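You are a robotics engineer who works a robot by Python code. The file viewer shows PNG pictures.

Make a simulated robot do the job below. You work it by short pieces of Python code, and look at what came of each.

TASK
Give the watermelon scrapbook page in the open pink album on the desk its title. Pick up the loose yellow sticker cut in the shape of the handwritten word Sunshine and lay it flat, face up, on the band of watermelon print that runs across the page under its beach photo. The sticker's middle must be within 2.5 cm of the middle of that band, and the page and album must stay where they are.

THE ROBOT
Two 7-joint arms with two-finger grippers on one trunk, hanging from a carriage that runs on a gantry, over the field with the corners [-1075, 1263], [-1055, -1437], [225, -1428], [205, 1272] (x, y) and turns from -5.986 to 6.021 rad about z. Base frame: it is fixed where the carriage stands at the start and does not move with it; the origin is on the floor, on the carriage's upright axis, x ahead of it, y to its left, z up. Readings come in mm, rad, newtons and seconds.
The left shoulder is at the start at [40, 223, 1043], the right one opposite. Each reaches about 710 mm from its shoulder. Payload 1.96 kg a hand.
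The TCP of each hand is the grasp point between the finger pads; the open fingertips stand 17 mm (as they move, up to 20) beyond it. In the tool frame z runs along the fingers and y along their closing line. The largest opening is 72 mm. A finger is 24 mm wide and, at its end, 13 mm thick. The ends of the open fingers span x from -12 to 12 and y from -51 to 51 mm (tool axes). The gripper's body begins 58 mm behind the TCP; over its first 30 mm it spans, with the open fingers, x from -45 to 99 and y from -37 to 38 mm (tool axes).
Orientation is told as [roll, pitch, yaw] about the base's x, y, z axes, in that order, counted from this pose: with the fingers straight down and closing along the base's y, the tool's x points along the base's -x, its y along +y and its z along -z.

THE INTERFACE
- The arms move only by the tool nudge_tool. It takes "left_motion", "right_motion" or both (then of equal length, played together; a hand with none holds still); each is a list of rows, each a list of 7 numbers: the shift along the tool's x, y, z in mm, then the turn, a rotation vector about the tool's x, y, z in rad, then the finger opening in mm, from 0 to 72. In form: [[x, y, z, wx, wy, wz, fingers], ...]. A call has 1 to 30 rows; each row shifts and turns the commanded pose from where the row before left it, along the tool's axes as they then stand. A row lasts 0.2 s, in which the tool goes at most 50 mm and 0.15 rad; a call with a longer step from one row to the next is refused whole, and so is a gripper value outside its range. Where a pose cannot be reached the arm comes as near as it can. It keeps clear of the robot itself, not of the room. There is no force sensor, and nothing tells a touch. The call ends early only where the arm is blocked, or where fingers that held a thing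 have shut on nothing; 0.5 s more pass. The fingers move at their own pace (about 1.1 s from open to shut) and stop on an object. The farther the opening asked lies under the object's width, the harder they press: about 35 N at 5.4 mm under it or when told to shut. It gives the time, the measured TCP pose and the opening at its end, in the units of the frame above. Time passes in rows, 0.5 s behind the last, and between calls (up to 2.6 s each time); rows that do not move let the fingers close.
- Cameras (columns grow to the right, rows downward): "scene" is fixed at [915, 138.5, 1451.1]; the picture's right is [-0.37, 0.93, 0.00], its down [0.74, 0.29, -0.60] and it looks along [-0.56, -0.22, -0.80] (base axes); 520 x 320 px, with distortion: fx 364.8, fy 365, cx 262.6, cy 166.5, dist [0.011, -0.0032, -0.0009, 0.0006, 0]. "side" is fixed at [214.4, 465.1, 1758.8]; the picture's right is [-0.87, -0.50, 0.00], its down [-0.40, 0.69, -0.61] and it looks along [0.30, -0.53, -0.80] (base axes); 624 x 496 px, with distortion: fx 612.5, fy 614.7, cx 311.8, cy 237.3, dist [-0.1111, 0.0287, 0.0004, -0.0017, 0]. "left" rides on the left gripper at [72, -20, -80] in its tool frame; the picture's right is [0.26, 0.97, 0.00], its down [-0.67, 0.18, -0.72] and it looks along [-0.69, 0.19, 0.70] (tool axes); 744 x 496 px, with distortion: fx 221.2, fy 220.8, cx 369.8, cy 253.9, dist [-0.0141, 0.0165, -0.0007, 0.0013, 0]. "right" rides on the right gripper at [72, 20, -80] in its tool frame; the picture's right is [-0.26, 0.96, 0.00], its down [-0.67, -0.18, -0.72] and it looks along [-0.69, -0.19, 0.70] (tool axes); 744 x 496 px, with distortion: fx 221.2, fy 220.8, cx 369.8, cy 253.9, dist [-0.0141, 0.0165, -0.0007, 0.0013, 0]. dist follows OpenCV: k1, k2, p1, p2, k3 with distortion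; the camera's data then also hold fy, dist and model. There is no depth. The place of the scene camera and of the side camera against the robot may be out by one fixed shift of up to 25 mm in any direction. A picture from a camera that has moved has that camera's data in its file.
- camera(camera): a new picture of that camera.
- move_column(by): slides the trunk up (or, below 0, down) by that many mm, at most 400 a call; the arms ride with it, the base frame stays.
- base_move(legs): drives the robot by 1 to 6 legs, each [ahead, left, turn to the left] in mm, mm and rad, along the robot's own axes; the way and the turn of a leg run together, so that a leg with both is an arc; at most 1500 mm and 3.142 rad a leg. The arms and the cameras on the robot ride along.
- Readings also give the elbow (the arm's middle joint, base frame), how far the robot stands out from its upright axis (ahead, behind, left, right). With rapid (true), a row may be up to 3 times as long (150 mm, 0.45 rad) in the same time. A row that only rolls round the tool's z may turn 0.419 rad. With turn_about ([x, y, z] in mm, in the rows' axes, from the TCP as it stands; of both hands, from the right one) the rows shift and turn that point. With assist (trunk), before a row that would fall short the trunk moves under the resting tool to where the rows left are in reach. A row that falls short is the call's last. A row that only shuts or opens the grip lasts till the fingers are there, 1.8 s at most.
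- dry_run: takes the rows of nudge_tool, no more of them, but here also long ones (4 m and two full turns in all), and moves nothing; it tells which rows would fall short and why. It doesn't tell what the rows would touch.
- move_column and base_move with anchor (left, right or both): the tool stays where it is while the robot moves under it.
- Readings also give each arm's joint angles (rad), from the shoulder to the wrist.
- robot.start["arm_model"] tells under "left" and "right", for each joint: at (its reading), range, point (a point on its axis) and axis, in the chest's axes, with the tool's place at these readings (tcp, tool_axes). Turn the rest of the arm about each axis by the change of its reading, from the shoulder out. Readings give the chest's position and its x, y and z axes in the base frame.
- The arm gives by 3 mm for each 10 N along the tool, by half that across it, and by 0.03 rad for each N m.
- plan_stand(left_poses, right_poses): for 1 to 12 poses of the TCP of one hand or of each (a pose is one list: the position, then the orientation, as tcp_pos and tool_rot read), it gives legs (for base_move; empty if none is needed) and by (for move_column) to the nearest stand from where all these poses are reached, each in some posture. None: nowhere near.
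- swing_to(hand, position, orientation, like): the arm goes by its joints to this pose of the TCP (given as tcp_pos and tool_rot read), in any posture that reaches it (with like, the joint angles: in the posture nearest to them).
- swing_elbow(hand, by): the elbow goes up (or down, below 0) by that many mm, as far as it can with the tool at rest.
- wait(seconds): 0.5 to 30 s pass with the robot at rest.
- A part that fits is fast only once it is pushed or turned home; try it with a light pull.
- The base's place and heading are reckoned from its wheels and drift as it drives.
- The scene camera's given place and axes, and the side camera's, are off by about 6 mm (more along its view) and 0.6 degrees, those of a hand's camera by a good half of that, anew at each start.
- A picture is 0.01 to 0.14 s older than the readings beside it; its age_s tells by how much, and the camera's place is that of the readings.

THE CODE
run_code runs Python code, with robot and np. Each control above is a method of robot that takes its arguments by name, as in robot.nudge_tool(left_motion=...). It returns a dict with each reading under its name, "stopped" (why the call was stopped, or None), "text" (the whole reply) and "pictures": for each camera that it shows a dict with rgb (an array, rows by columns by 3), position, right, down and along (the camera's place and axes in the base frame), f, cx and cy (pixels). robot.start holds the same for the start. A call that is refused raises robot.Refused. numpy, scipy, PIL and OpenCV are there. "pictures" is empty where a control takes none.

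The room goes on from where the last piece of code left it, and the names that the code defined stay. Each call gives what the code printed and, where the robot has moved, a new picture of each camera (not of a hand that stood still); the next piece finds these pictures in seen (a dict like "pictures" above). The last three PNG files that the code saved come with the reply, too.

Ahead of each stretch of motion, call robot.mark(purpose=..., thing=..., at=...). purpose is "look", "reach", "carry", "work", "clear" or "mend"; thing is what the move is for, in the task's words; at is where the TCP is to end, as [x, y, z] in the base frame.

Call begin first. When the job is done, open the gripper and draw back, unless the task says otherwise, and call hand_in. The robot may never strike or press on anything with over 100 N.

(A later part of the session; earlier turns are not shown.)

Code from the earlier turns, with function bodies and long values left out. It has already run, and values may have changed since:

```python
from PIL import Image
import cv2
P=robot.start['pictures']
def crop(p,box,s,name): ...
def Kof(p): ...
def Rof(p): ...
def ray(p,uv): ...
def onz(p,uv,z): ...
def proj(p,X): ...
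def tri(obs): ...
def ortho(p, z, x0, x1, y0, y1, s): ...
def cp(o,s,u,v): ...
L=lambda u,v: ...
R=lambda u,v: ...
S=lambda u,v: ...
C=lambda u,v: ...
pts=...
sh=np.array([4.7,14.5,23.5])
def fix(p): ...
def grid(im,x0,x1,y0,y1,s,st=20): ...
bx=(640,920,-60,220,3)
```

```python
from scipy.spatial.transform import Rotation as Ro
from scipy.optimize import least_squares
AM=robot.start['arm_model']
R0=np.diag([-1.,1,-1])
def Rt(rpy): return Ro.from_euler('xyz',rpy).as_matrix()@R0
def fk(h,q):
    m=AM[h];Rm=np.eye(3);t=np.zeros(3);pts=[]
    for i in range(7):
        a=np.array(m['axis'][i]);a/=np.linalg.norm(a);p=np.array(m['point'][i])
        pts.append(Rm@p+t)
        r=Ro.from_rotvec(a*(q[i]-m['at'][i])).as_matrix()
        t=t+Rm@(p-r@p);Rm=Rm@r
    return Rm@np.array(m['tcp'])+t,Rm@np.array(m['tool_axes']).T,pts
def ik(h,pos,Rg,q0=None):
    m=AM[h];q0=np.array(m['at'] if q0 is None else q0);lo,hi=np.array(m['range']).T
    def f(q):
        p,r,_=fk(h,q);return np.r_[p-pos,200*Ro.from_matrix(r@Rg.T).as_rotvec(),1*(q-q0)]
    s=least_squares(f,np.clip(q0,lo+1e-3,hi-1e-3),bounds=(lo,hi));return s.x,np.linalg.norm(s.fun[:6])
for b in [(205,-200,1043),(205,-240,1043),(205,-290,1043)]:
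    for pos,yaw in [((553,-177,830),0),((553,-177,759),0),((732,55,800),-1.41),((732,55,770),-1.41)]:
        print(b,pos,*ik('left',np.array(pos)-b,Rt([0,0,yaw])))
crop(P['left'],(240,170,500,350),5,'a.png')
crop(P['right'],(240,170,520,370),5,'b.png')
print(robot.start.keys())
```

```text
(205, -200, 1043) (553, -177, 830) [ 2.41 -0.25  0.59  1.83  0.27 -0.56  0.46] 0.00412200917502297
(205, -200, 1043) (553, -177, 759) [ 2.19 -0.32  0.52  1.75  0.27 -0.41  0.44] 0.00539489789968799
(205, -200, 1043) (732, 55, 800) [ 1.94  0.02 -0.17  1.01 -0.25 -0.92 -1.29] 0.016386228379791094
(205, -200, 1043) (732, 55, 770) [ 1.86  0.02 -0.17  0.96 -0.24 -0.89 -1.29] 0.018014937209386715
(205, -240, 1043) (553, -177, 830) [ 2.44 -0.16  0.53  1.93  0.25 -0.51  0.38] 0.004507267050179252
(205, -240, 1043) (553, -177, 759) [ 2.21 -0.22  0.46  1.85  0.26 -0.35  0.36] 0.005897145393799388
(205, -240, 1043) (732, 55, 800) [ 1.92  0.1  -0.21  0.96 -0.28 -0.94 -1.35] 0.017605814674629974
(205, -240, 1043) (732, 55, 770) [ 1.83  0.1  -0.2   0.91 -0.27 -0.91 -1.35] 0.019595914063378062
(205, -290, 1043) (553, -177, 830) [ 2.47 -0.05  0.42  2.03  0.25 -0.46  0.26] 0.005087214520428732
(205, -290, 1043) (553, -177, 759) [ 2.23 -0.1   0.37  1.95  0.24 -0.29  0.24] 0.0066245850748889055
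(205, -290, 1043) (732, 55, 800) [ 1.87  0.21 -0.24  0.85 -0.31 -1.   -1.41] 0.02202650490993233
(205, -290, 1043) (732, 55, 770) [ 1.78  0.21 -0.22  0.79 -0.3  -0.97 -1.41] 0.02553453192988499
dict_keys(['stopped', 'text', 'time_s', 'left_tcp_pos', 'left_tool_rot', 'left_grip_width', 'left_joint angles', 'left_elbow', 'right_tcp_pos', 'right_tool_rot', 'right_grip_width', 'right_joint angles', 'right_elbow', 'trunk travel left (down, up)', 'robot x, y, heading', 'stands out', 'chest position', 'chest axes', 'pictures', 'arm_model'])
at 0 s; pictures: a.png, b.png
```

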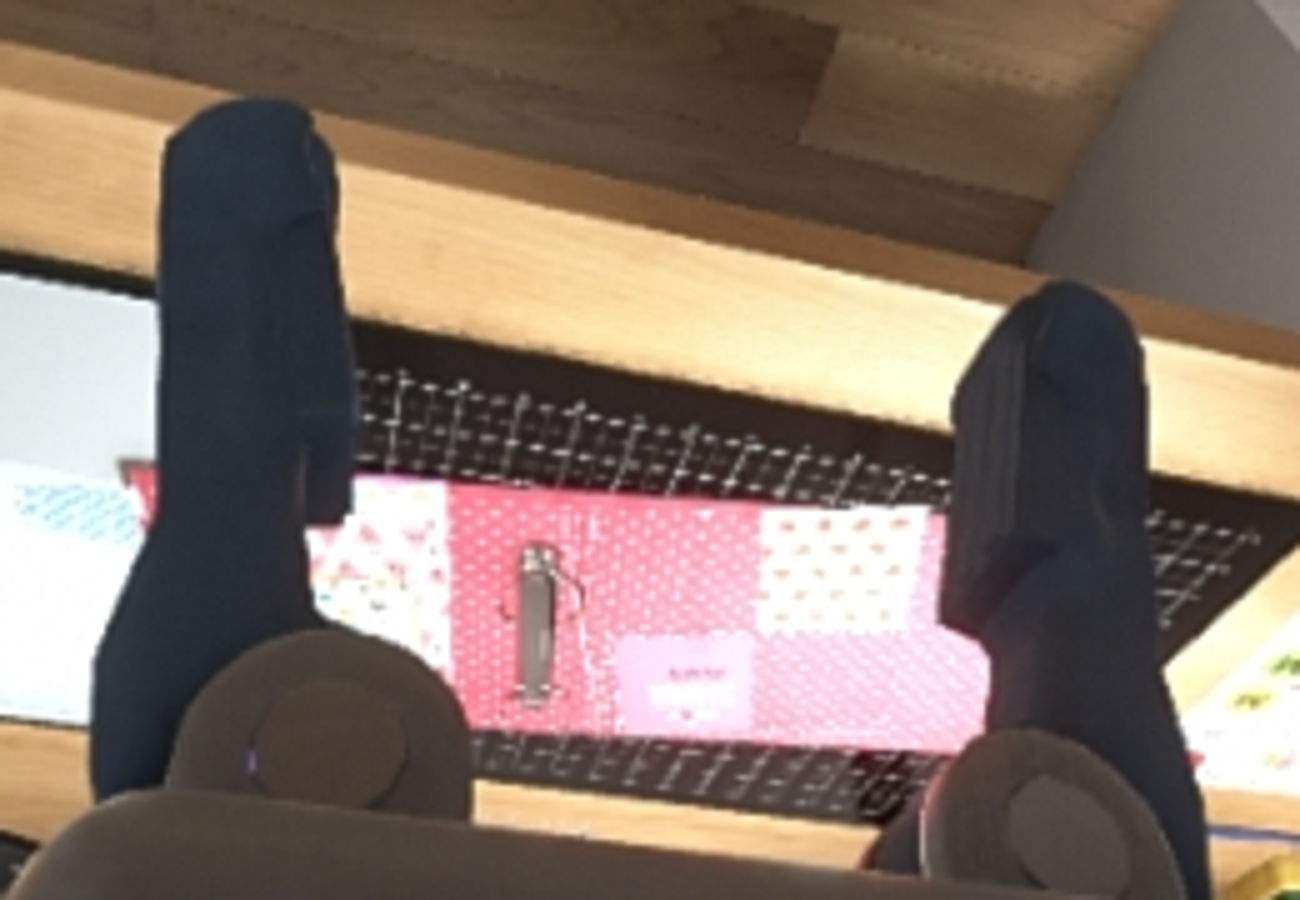

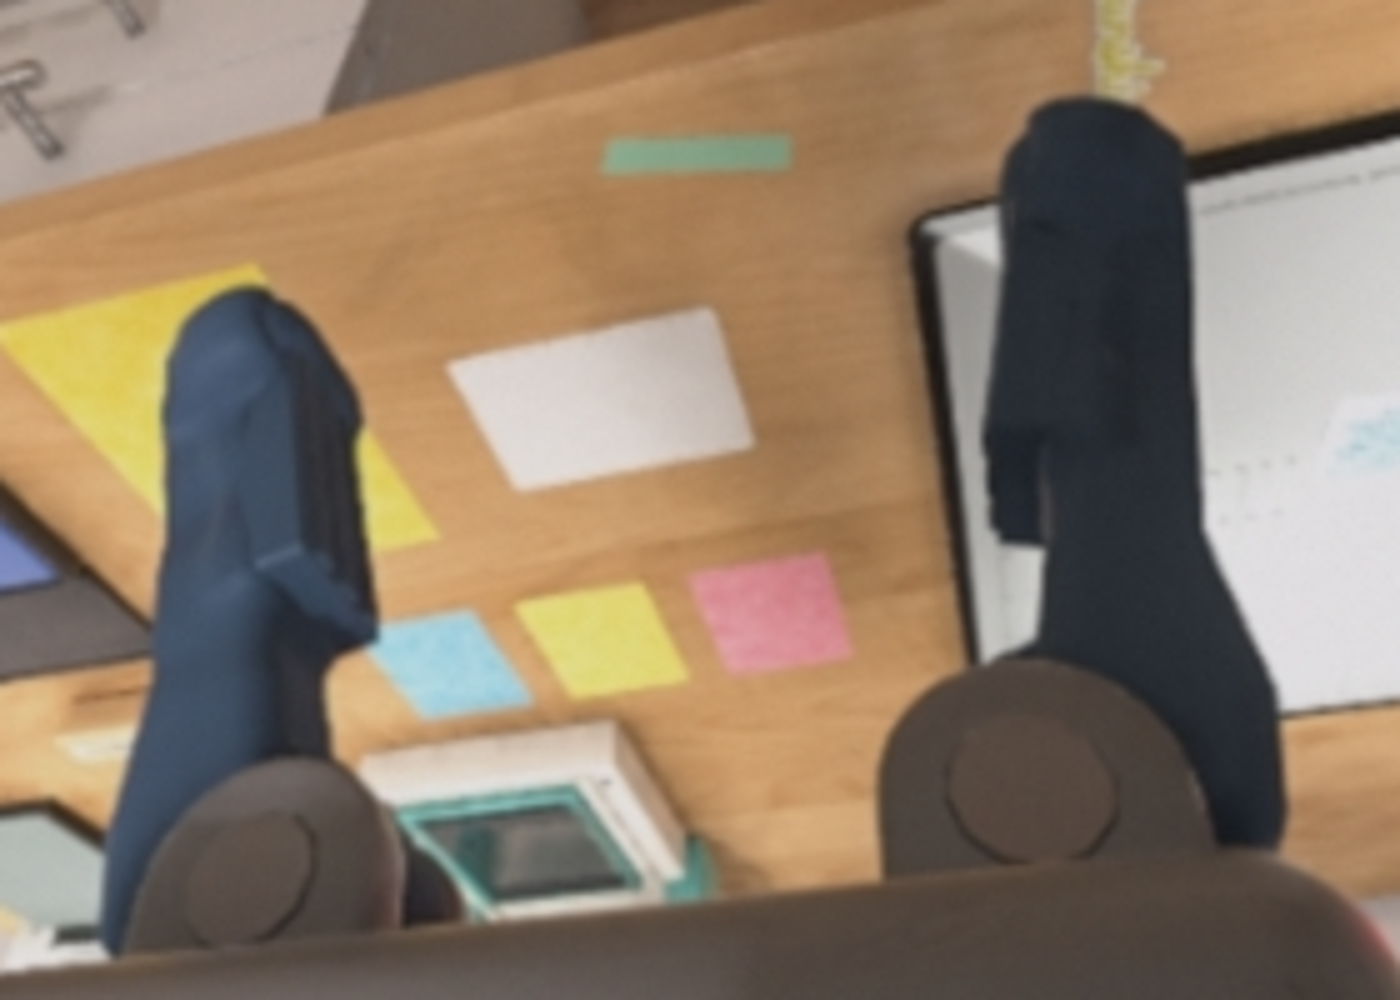

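```python
st=robot.start
def rows_to(h,wps,cur=None,step=40,rstep=0.13,ease=True):
    # wps: list of (pos, Rmatrix, grip); straight legs
    p,Rm,g=cur if cur is not None else cmd[h]
    p=np.array(p,float);rows=[]
    for w in wps:
        p1,R1,g1=np.array(w[0],float),w[1],w[2]
        rv=Ro.from_matrix(Rm.T@R1).as_rotvec()
        n=w[3] if len(w)>3 else max(1,int(np.ceil(max(np.linalg.norm(p1-p)/step,np.linalg.norm(rv)/rstep))))
        d=(p1-p)/n
        for i in range(n):
            rows.append([*(Rm.T@d),*(rv/n),g1]);Rm=Rm@Ro.from_rotvec(rv/n).as_matrix()
        p,g=p1,g1
    return [[float(x) for x in r] for r in rows],(p,Rm,g)
def go(h,wps,**k):
    global st
    rows,end=rows_to(h,wps,**k)
    st=robot.nudge_tool(**{h+'_motion':rows});cmd[h]=end
    print(st['stopped'],st['time_s'],st[h+'_tcp_pos'],st[h+'_tool_rot'],st[h+'_grip_width'],'cmd',end[0],'chest',st.get('chest position'))
    return st
robot.mark(purpose='reach',thing='yellow Sunshine sticker',at=[553,-177,760])
st=robot.base_move(legs=[[203,-260,0]])
print(st['text'])
cmd={h:(np.array(st[h+'_tcp_pos']),Rt(st[h+'_tool_rot']),72) for h in ('left','right')}
V1=robot.camera(camera='left')['pictures']['left']
if st['stopped'] is None:
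    go('left',[((550,-178,815),Rt([0,0,0]),40)])
```

```text
time_s: 2.4
left_tcp_pos: [554.2, -138.5, 1009.8]
left_tool_rot: [0.001, -0.002, 0.004]
left_grip_width: 72.1
left_joint angles: [2.918, 0.052, 0.469, 1.904, 0.295, -1.04, 0.195]
left_elbow: [329.4, -33.6, 1290.4]
right_tcp_pos: [639.4, -545.3, 974.4]
right_tool_rot: [-0.001, 0.001, 0.003]
right_grip_width: 72.3
right_joint angles: [2.662, 0.091, -0.127, 1.611, 0.042, -1.042, -0.192]
right_elbow: [390.5, -507.4, 1261.4]
trunk travel left (down, up): [-446.0, 394.0]
robot x, y, heading: [208.5, -259.1, 0.008]
stands out: [476.0, 94.0, 285.0, 341.0]
chest position: [207.2, -257.7, 1043.2]
chest axes: [[1.0, 0.0043, 0.0001], [-0.0043, 1.0, -0.0001], [-0.0001, 0.0001, 1.0]]
None 4.0 [551.1, -177.2, 815.5] [0.002, 0.0, 0.005] 40.0 cmd [ 550. -178.  815.] chest [207.3, -257.9, 1043.2]
at 4 s; pictures: scene, right, left, side
```

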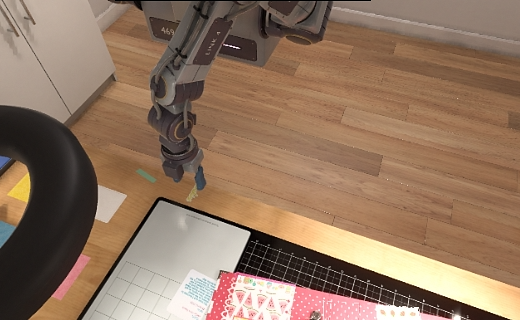

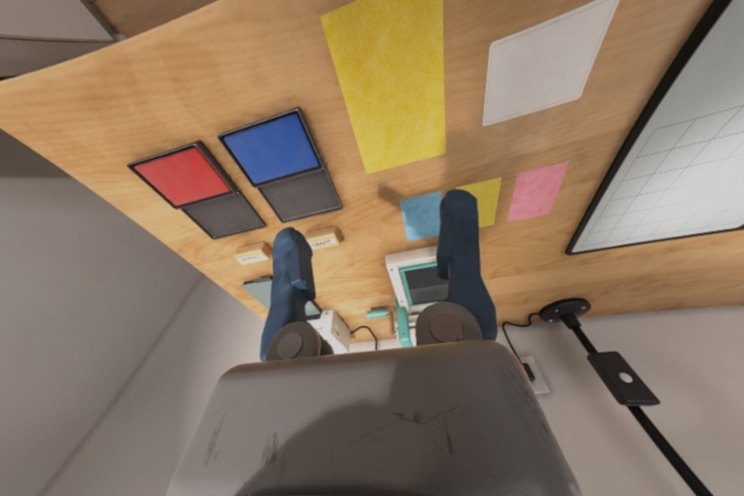

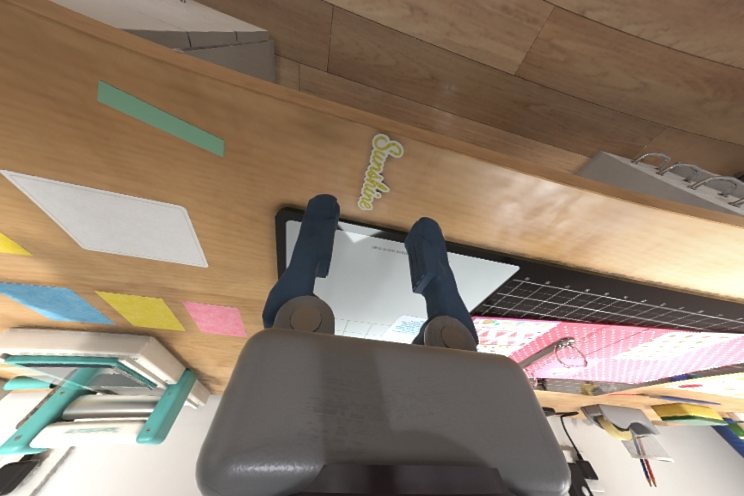

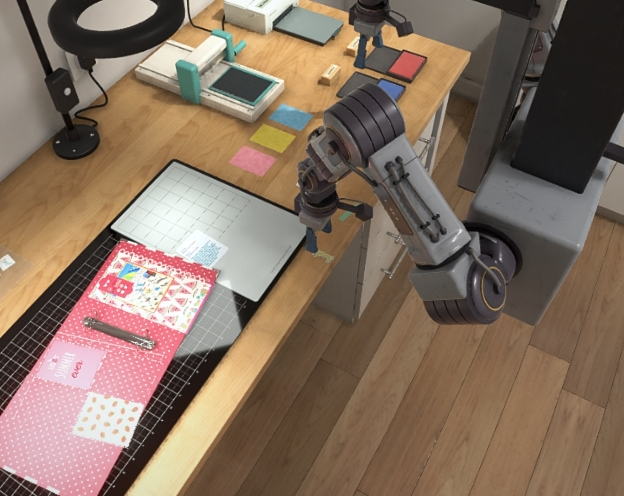

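```python
def avg(cam,n=6):
    ps=[robot.camera(camera=cam)['pictures'][cam] for i in range(n)]
    q=dict(ps[-1]);q['rgb']=np.mean([np.asarray(p['rgb'],float) for p in ps],0).round();return q
V2=seen['left'];S2=seen['side'];C2=seen['scene'];Rr2=seen['right']
crop(V2,(290,115,460,255),8,'a.png')
Image.fromarray(np.asarray(V1['rgb']).astype(np.uint8)).resize((1488,992),Image.BICUBIC).save('b.png')
bx=(505,605,-215,-140,8)
Image.fromarray(np.hstack([grid(ortho(p,740,*bx),*bx,st=10) for p in (V1,V2)])).save('c.png')
print(V1['position'],V2['position'])
```

```text
[ 482.5 -157.7 1089.2] [ 477.3 -196.8  893.6]
at 4 s; pictures: a.png, b.png, c.png
```

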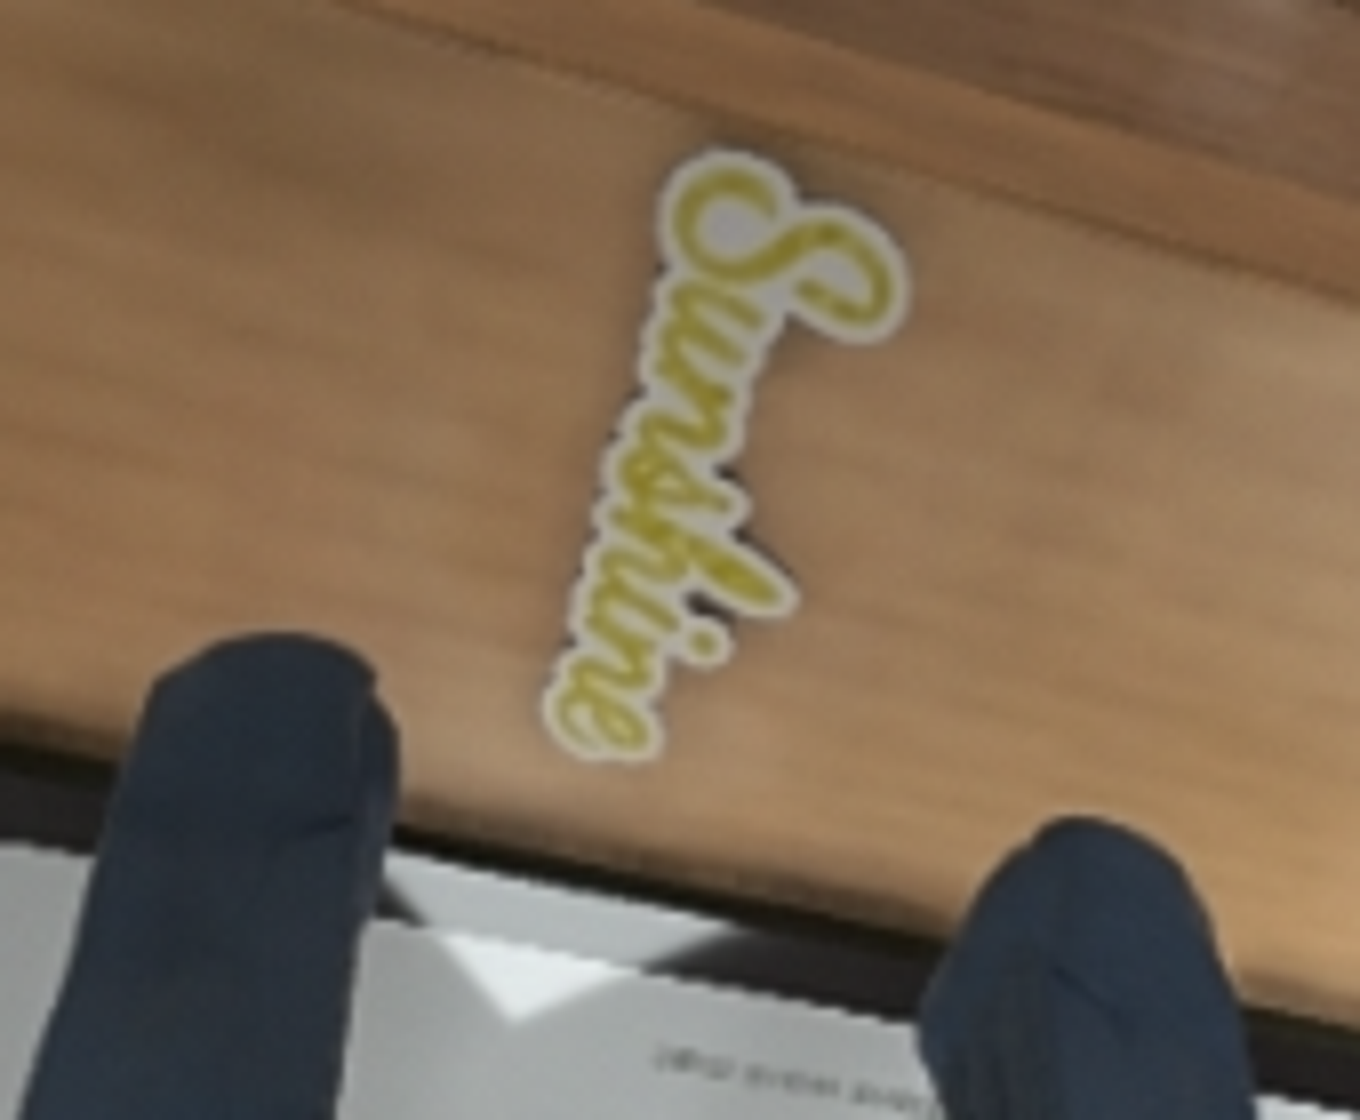

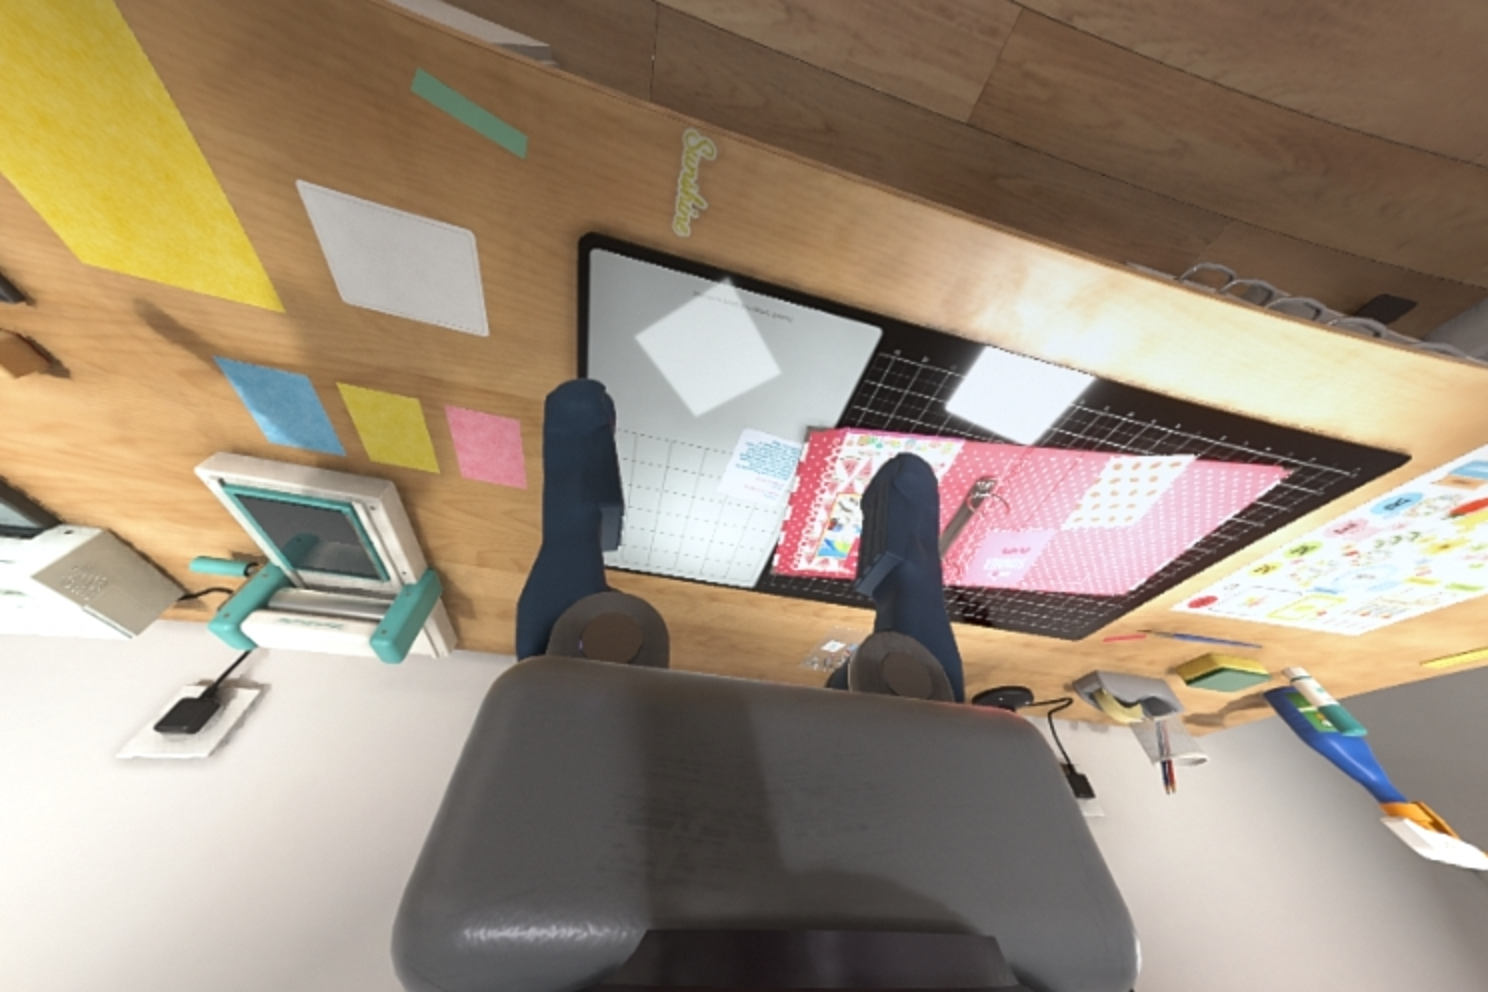

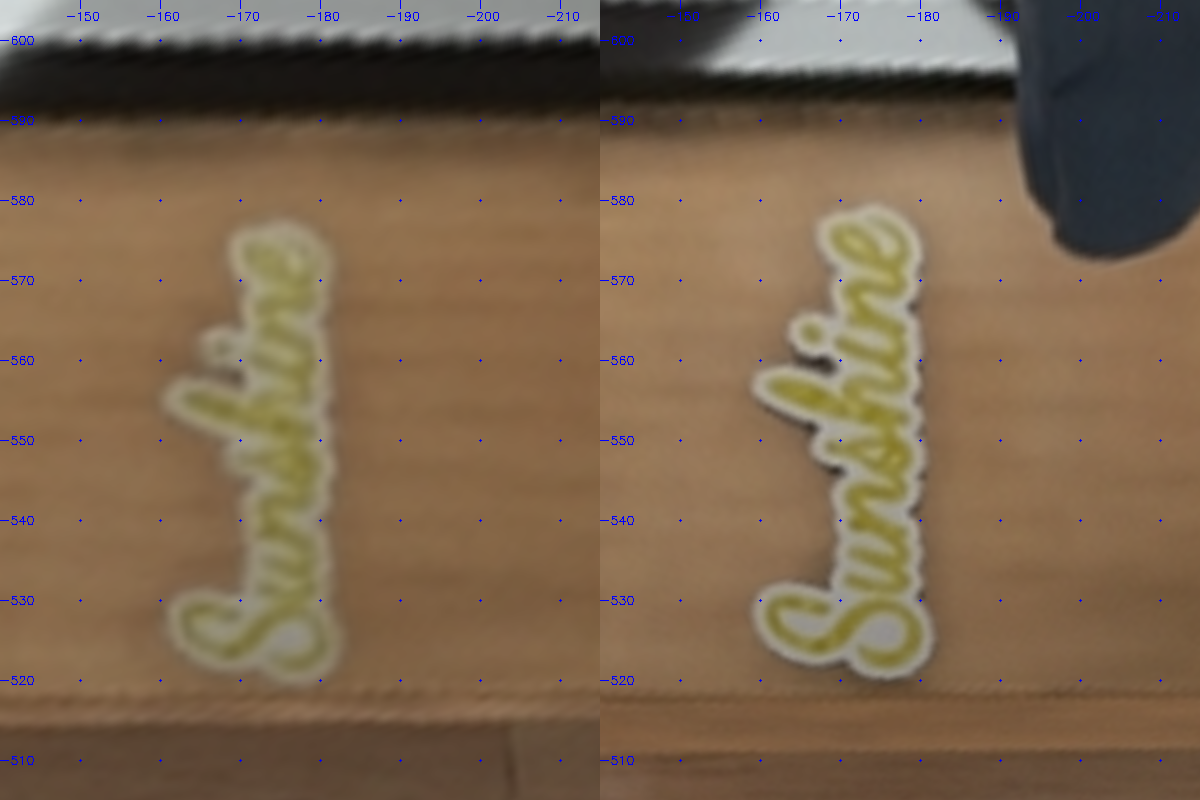

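```python
V2a=avg('left',8)
print(V2a['position'],V2a['along'],V2['along'],V1['along'])
crop(V2a,(345,122,420,222),12,'a.png')
def gray(a): return cv2.cvtColor(a,cv2.COLOR_RGB2GRAY).astype(np.float32)
def match(pa,pb,xy,z,half=14,s=3,srch=14):
    x,y=xy
    A=gray(ortho(pa,z,x-half,x+half,y-half,y+half,s));B=gray(ortho(pb,z,x-half-srch,x+half+srch,y-half-srch,y+half+srch,s))
    r=cv2.matchTemplate(cv2.GaussianBlur(B,(0,0),1.5),cv2.GaussianBlur(A,(0,0),1.5),cv2.TM_CCOEFF_NORMED)
    i,j=np.unravel_index(r.argmax(),r.shape)
    if not(0<i<r.shape[0]-1 and 0<j<r.shape[1]-1): return None
    di=0.5*(r[i-1,j]-r[i+1,j])/(r[i-1,j]-2*r[i,j]+r[i+1,j]);dj=0.5*(r[i,j-1]-r[i,j+1])/(r[i,j-1]-2*r[i,j]+r[i,j+1])
    xb=x+srch-(i+di)/s;yb=y+srch-(j+dj)/s
    return proj(pa,[x,y,z])[0],proj(pb,[xb,yb,z])[0],r.max(),(xb-x,yb-y)
bx=(500,740,-440,-130,2.5)
Image.fromarray(np.hstack([grid(ortho(p,742,*bx),*bx,st=20) for p in (V1,V2a)])).save('c.png')
for nm,xy in [('S',(530,-172)),('e',(568,-174)),('g1',(557,-275)),('g2',(545,-332)),('w1',(616,-314)),('w2',(690,-308)),('w3',(610,-410)),('w4',(684,-405)),('pad',(600,-236))]:
    m=match(V1,V2a,xy,742,half=9)
    if m: print(nm,m[2],np.array(m[3]),*tri([(V1,m[0]),(V2a,m[1])]))
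```

```text
[ 477.3 -196.8  893.6] [ 0.69  0.19 -0.7 ] [ 0.69  0.19 -0.7 ] [ 0.69  0.19 -0.7 ]
S 0.9134371 [0.43 0.79] [ 529.51 -171.79  744.88] [0.1, 0.1]
e 0.9206848 [1.32 0.86] [ 567.03 -173.78  745.82] [0.1, 0.1]
g1 0.9744534 [ 0.71 -1.38] [ 556.09 -274.24  745.36] [0.4, 0.4]
g2 0.98235863 [ 0.24 -2.09] [ 543.96 -330.45  745.67] [0.5, 0.5]
w1 0.9962664 [ 1.04 -1.89] [ 614.72 -313.25  744.72] [0.5, 0.5]
w2 0.99320376 [ 2.17 -1.96] [ 688.17 -307.28  744.85] [0.5, 0.5]
w3 0.8125094 [ 0.44 12.24] [ 616.12 -413.5   732.85] [4.1, 4.1]
w4 0.9920365 [ 1.43 -2.42] [ 682.39 -403.72  744.35] [0.5, 0.5]
pad 0.97348183 [ 4.24 -1.01] [ 597.14 -234.43  750.45] [0.3, 0.3]
at 4 s; pictures: a.png, c.png
```

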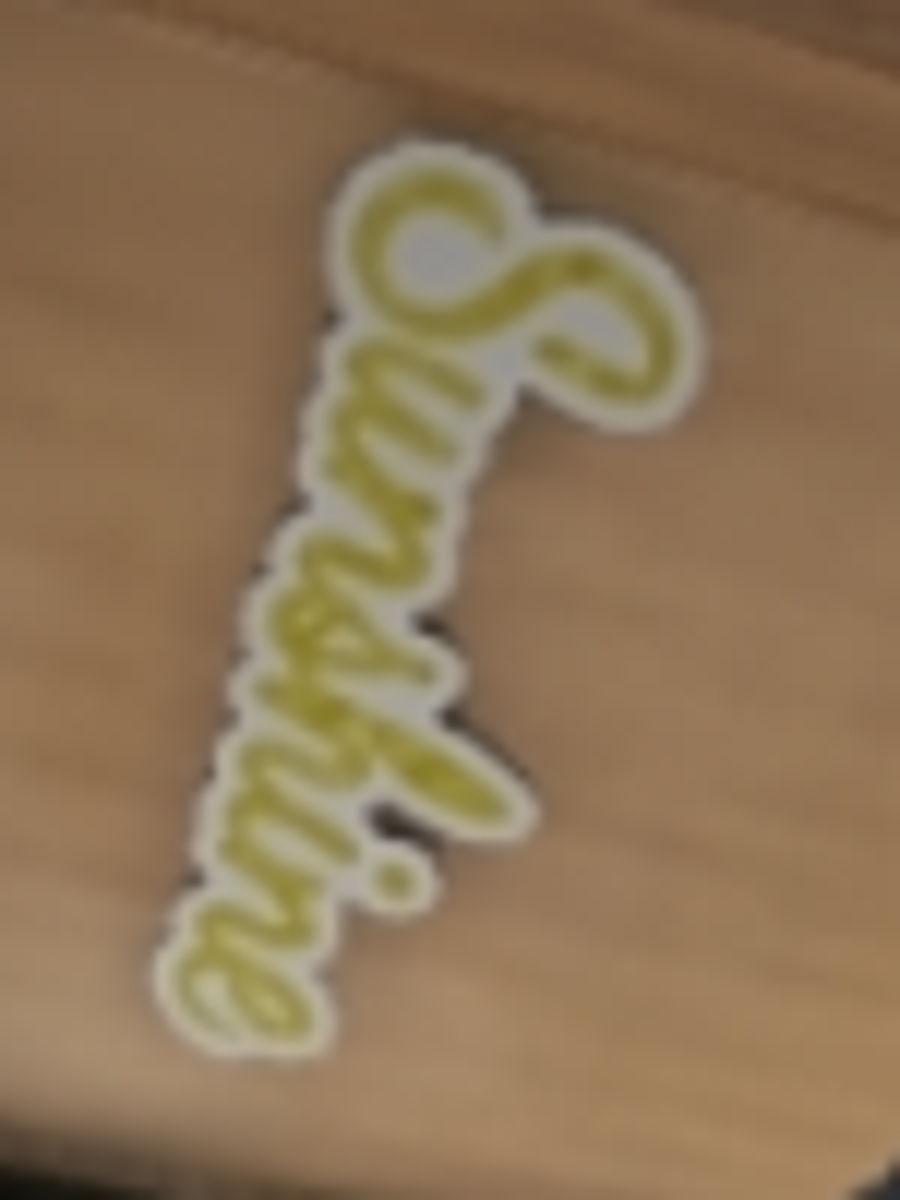

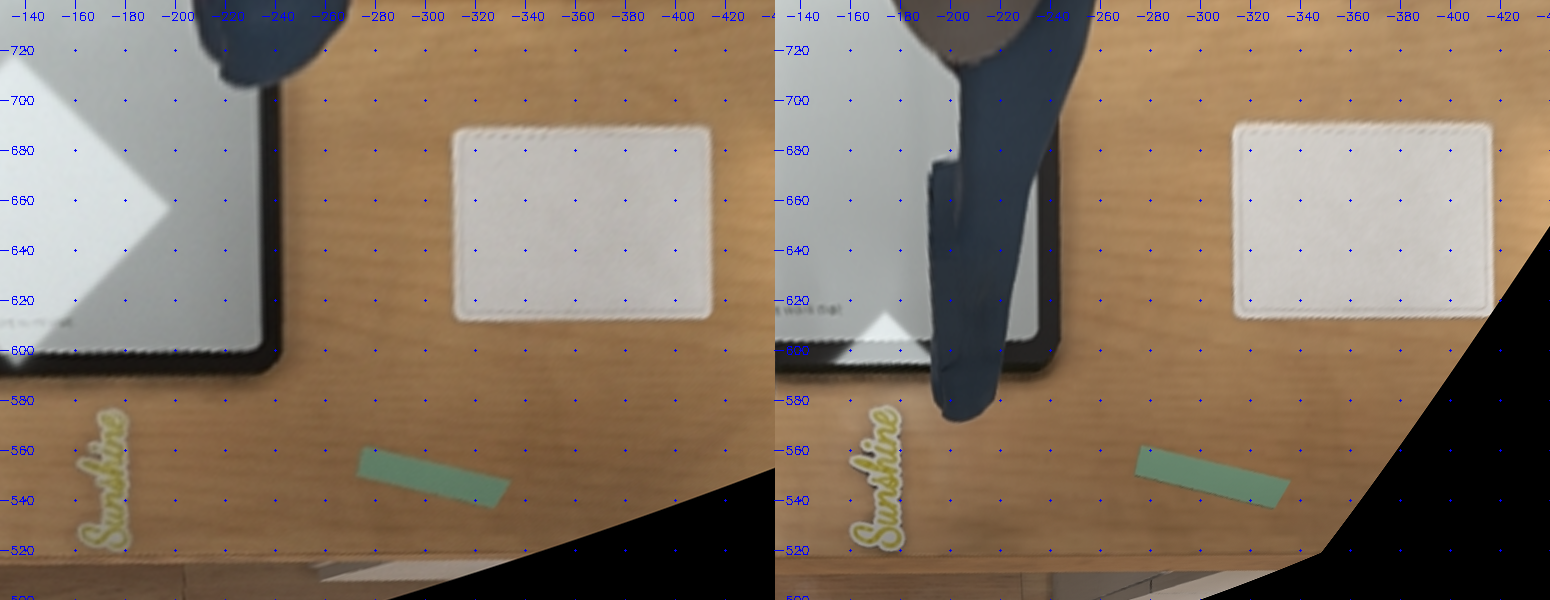

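```python
def toolcam(p,h='left'):
    q=dict(p);s=1 if h=='left' else -1
    q['position']=np.array([72,-20*s,-80.]);q['right']=np.array([0.262*s,0.965,0]);q['down']=np.array([-0.6737,0.1825*s,-0.7162]);q['along']=np.array([-0.691,0.188*s,0.698]);return q
def plane_x(p,x,y0,y1,z0,z1,s,gain=3):
    Y,Z=np.meshgrid(np.arange(y0,y1,1/s),np.arange(z0,z1,1/s))
    uv=proj(p,np.c_[np.full(Y.size,x),Y.ravel(),Z.ravel()]).reshape(*Y.shape,2).astype(np.float32)
    im=cv2.remap(np.asarray(p['rgb']).astype(np.float32),uv[...,0],uv[...,1],cv2.INTER_CUBIC)
    im=np.clip(im*gain,0,255).astype(np.uint8)
    for y in range(y0,y1,10):
        cv2.putText(im,str(y),(int((y-y0)*s),12),0,0.4,(255,0,0),1)
        for z in range(z0,z1,10):
            cv2.circle(im,(int((y-y0)*s),int((z-z0)*s)),2,(255,0,0),-1)
    for z in range(z0,z1,10): cv2.putText(im,str(z),(2,int((z-z0)*s)),0,0.4,(255,0,0),1)
    return im
Image.fromarray(plane_x(toolcam(V2a),6,-60,60,-70,40,10,2.5)).save('a.png')
Image.fromarray(plane_x(toolcam(V1),6,-60,60,-70,40,10,2.5)).save('b.png')
Rra=avg('right',8)
Image.fromarray(plane_x(toolcam(Rra,'right'),6,-60,60,-70,40,10,2.5)).save('c.png')
```

```text
at 4 s; pictures: a.png, b.png, c.png
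```

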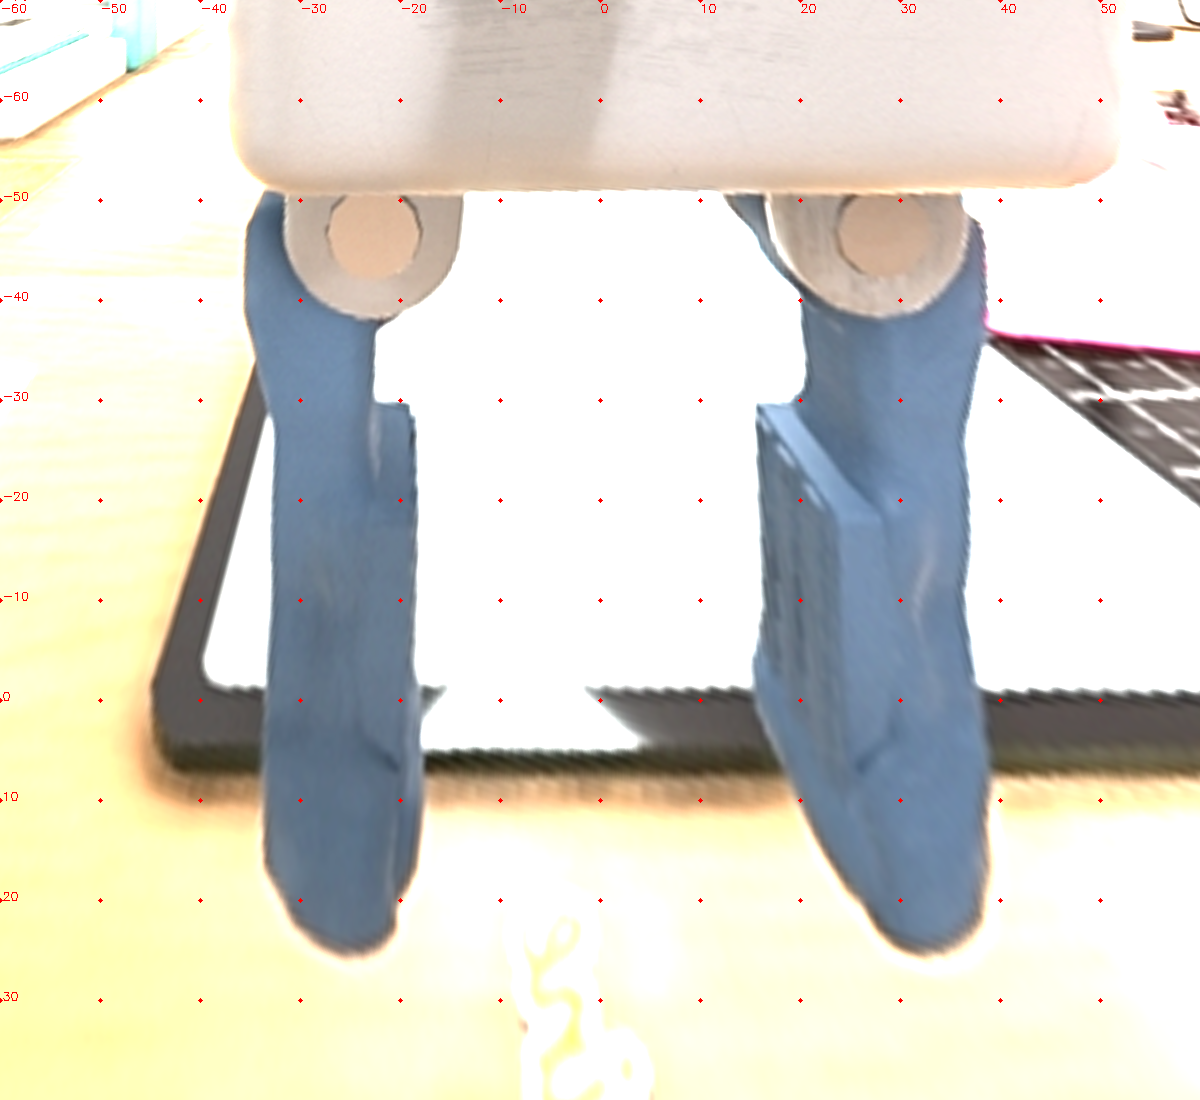

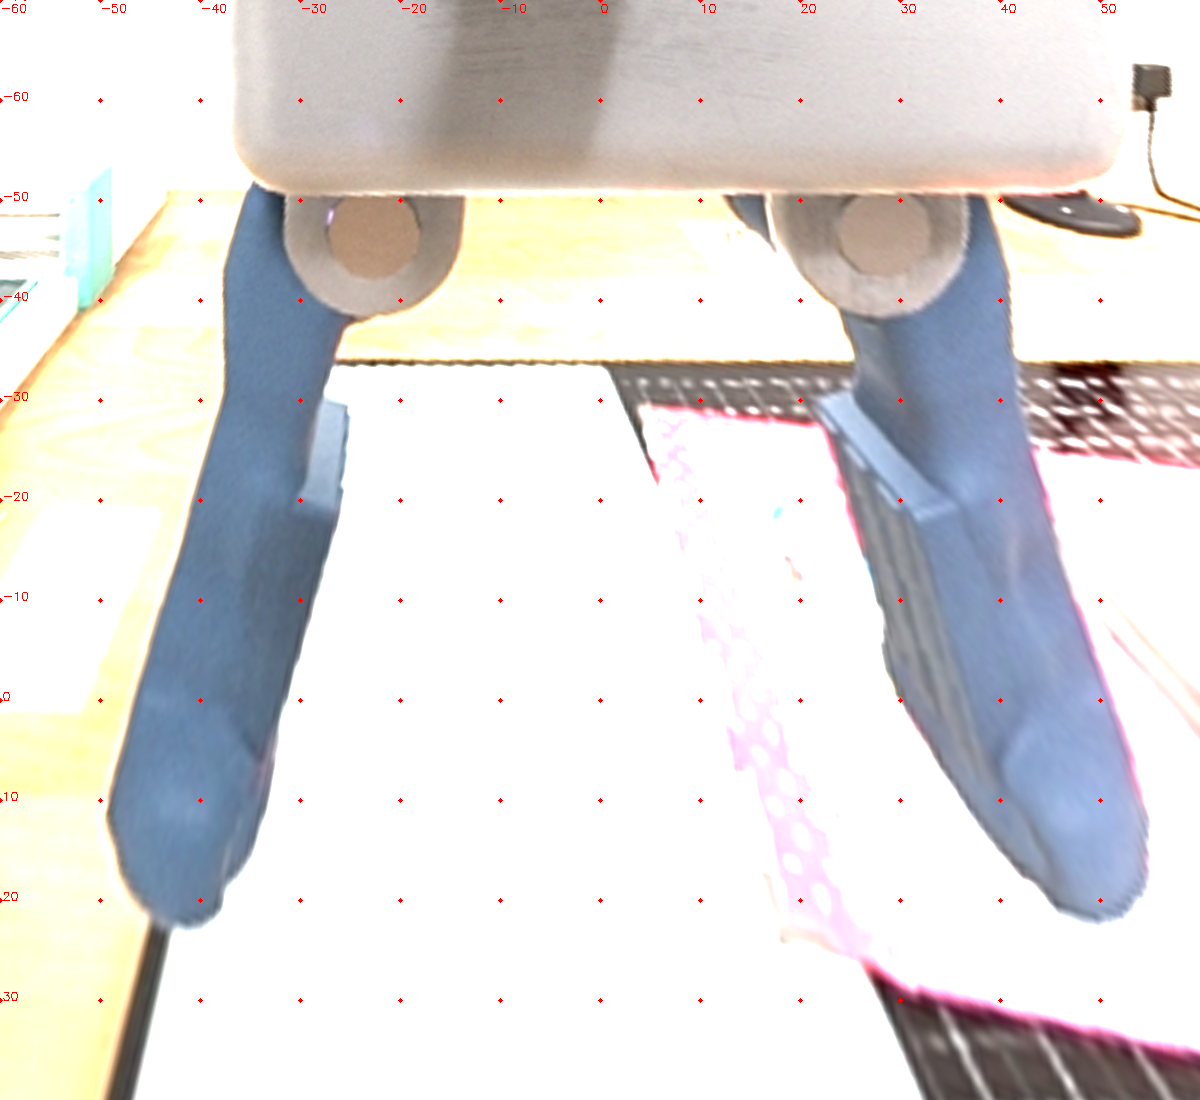

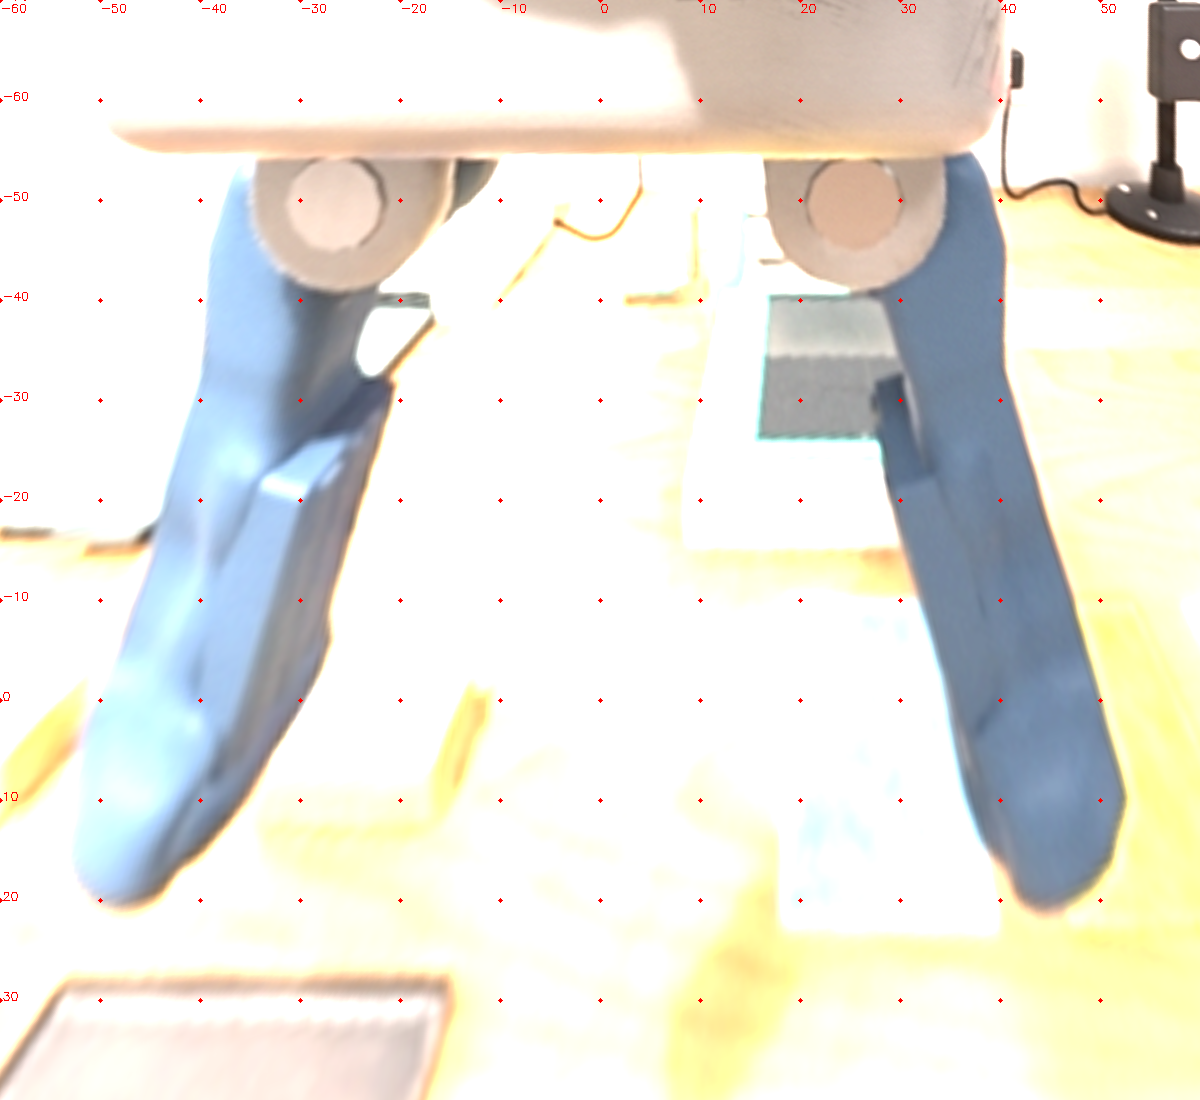

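```python
robot.mark(purpose='reach',thing='yellow Sunshine sticker',at=[541,-174,764])
go('left',[((541,-174,773),Rt([0,0,0]),30,3)])
V3=avg('left',8)
print(V3['position'])
crop(V3,(315,125,445,255),9,'a.png')
for nm,xy in [('S',(528,-171)),('n',(545,-173)),('e',(568,-174)),('g1',(556,-274)),('g2',(544,-330)),('w1',(615,-313)),('w2',(688,-307)),('pad',(600,-236))]:
    m=match(V2a,V3,xy,745,half=7,srch=5)
    if m: print(nm,m[2],np.array(m[3]),*tri([(V2a,m[0]),(V3,m[1])]))
bx=(505,605,-215,-140,8)
Image.fromarray(np.hstack([grid(ortho(p,745.5,*bx),*bx,st=10) for p in (V2a,V3)])).save('c.png')
```

```text
None 5.1 [542.1, -172.4, 772.0] [0.002, 0.0, 0.004] 29.9 cmd [ 541. -174.  773.] chest [207.3, -258.0, 1043.2]
[ 469.2 -193.3  851.5]
S 0.9113849 [ 1.4  -0.64] [ 525.99 -172.45  751.  ] [0.4, 0.4]
n 0.8552782 [ 1.51 -0.52] [ 542.5  -174.21  750.52] [0.3, 0.3]
e 0.90945375 [ 1.81 -0.58] [ 564.67 -175.19  750.45] [0.3, 0.3]
g1 0.9832515 [ 1.53 -1.62] [ 552.95 -271.18  750.62] [0.1, 0.1]
g2 0.81253237 [ 1.56 -1.4 ] [ 542.26 -325.93  749.34] [0.3, 0.3]
w1 0.99178106 [ 1.88 -1.43] [ 611.24 -309.81  749.07] [0.0, 0.0]
w2 0.994499 [ 2.07 -1.06] [ 683.52 -304.66  748.16] [0.0, 0.0]
pad 0.9961459 [ 4.26 -1.82] [ 591.79 -233.54  754.88] [0.2, 0.2]
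at 5 s; pictures: scene, left, side, a.png, c.png
```

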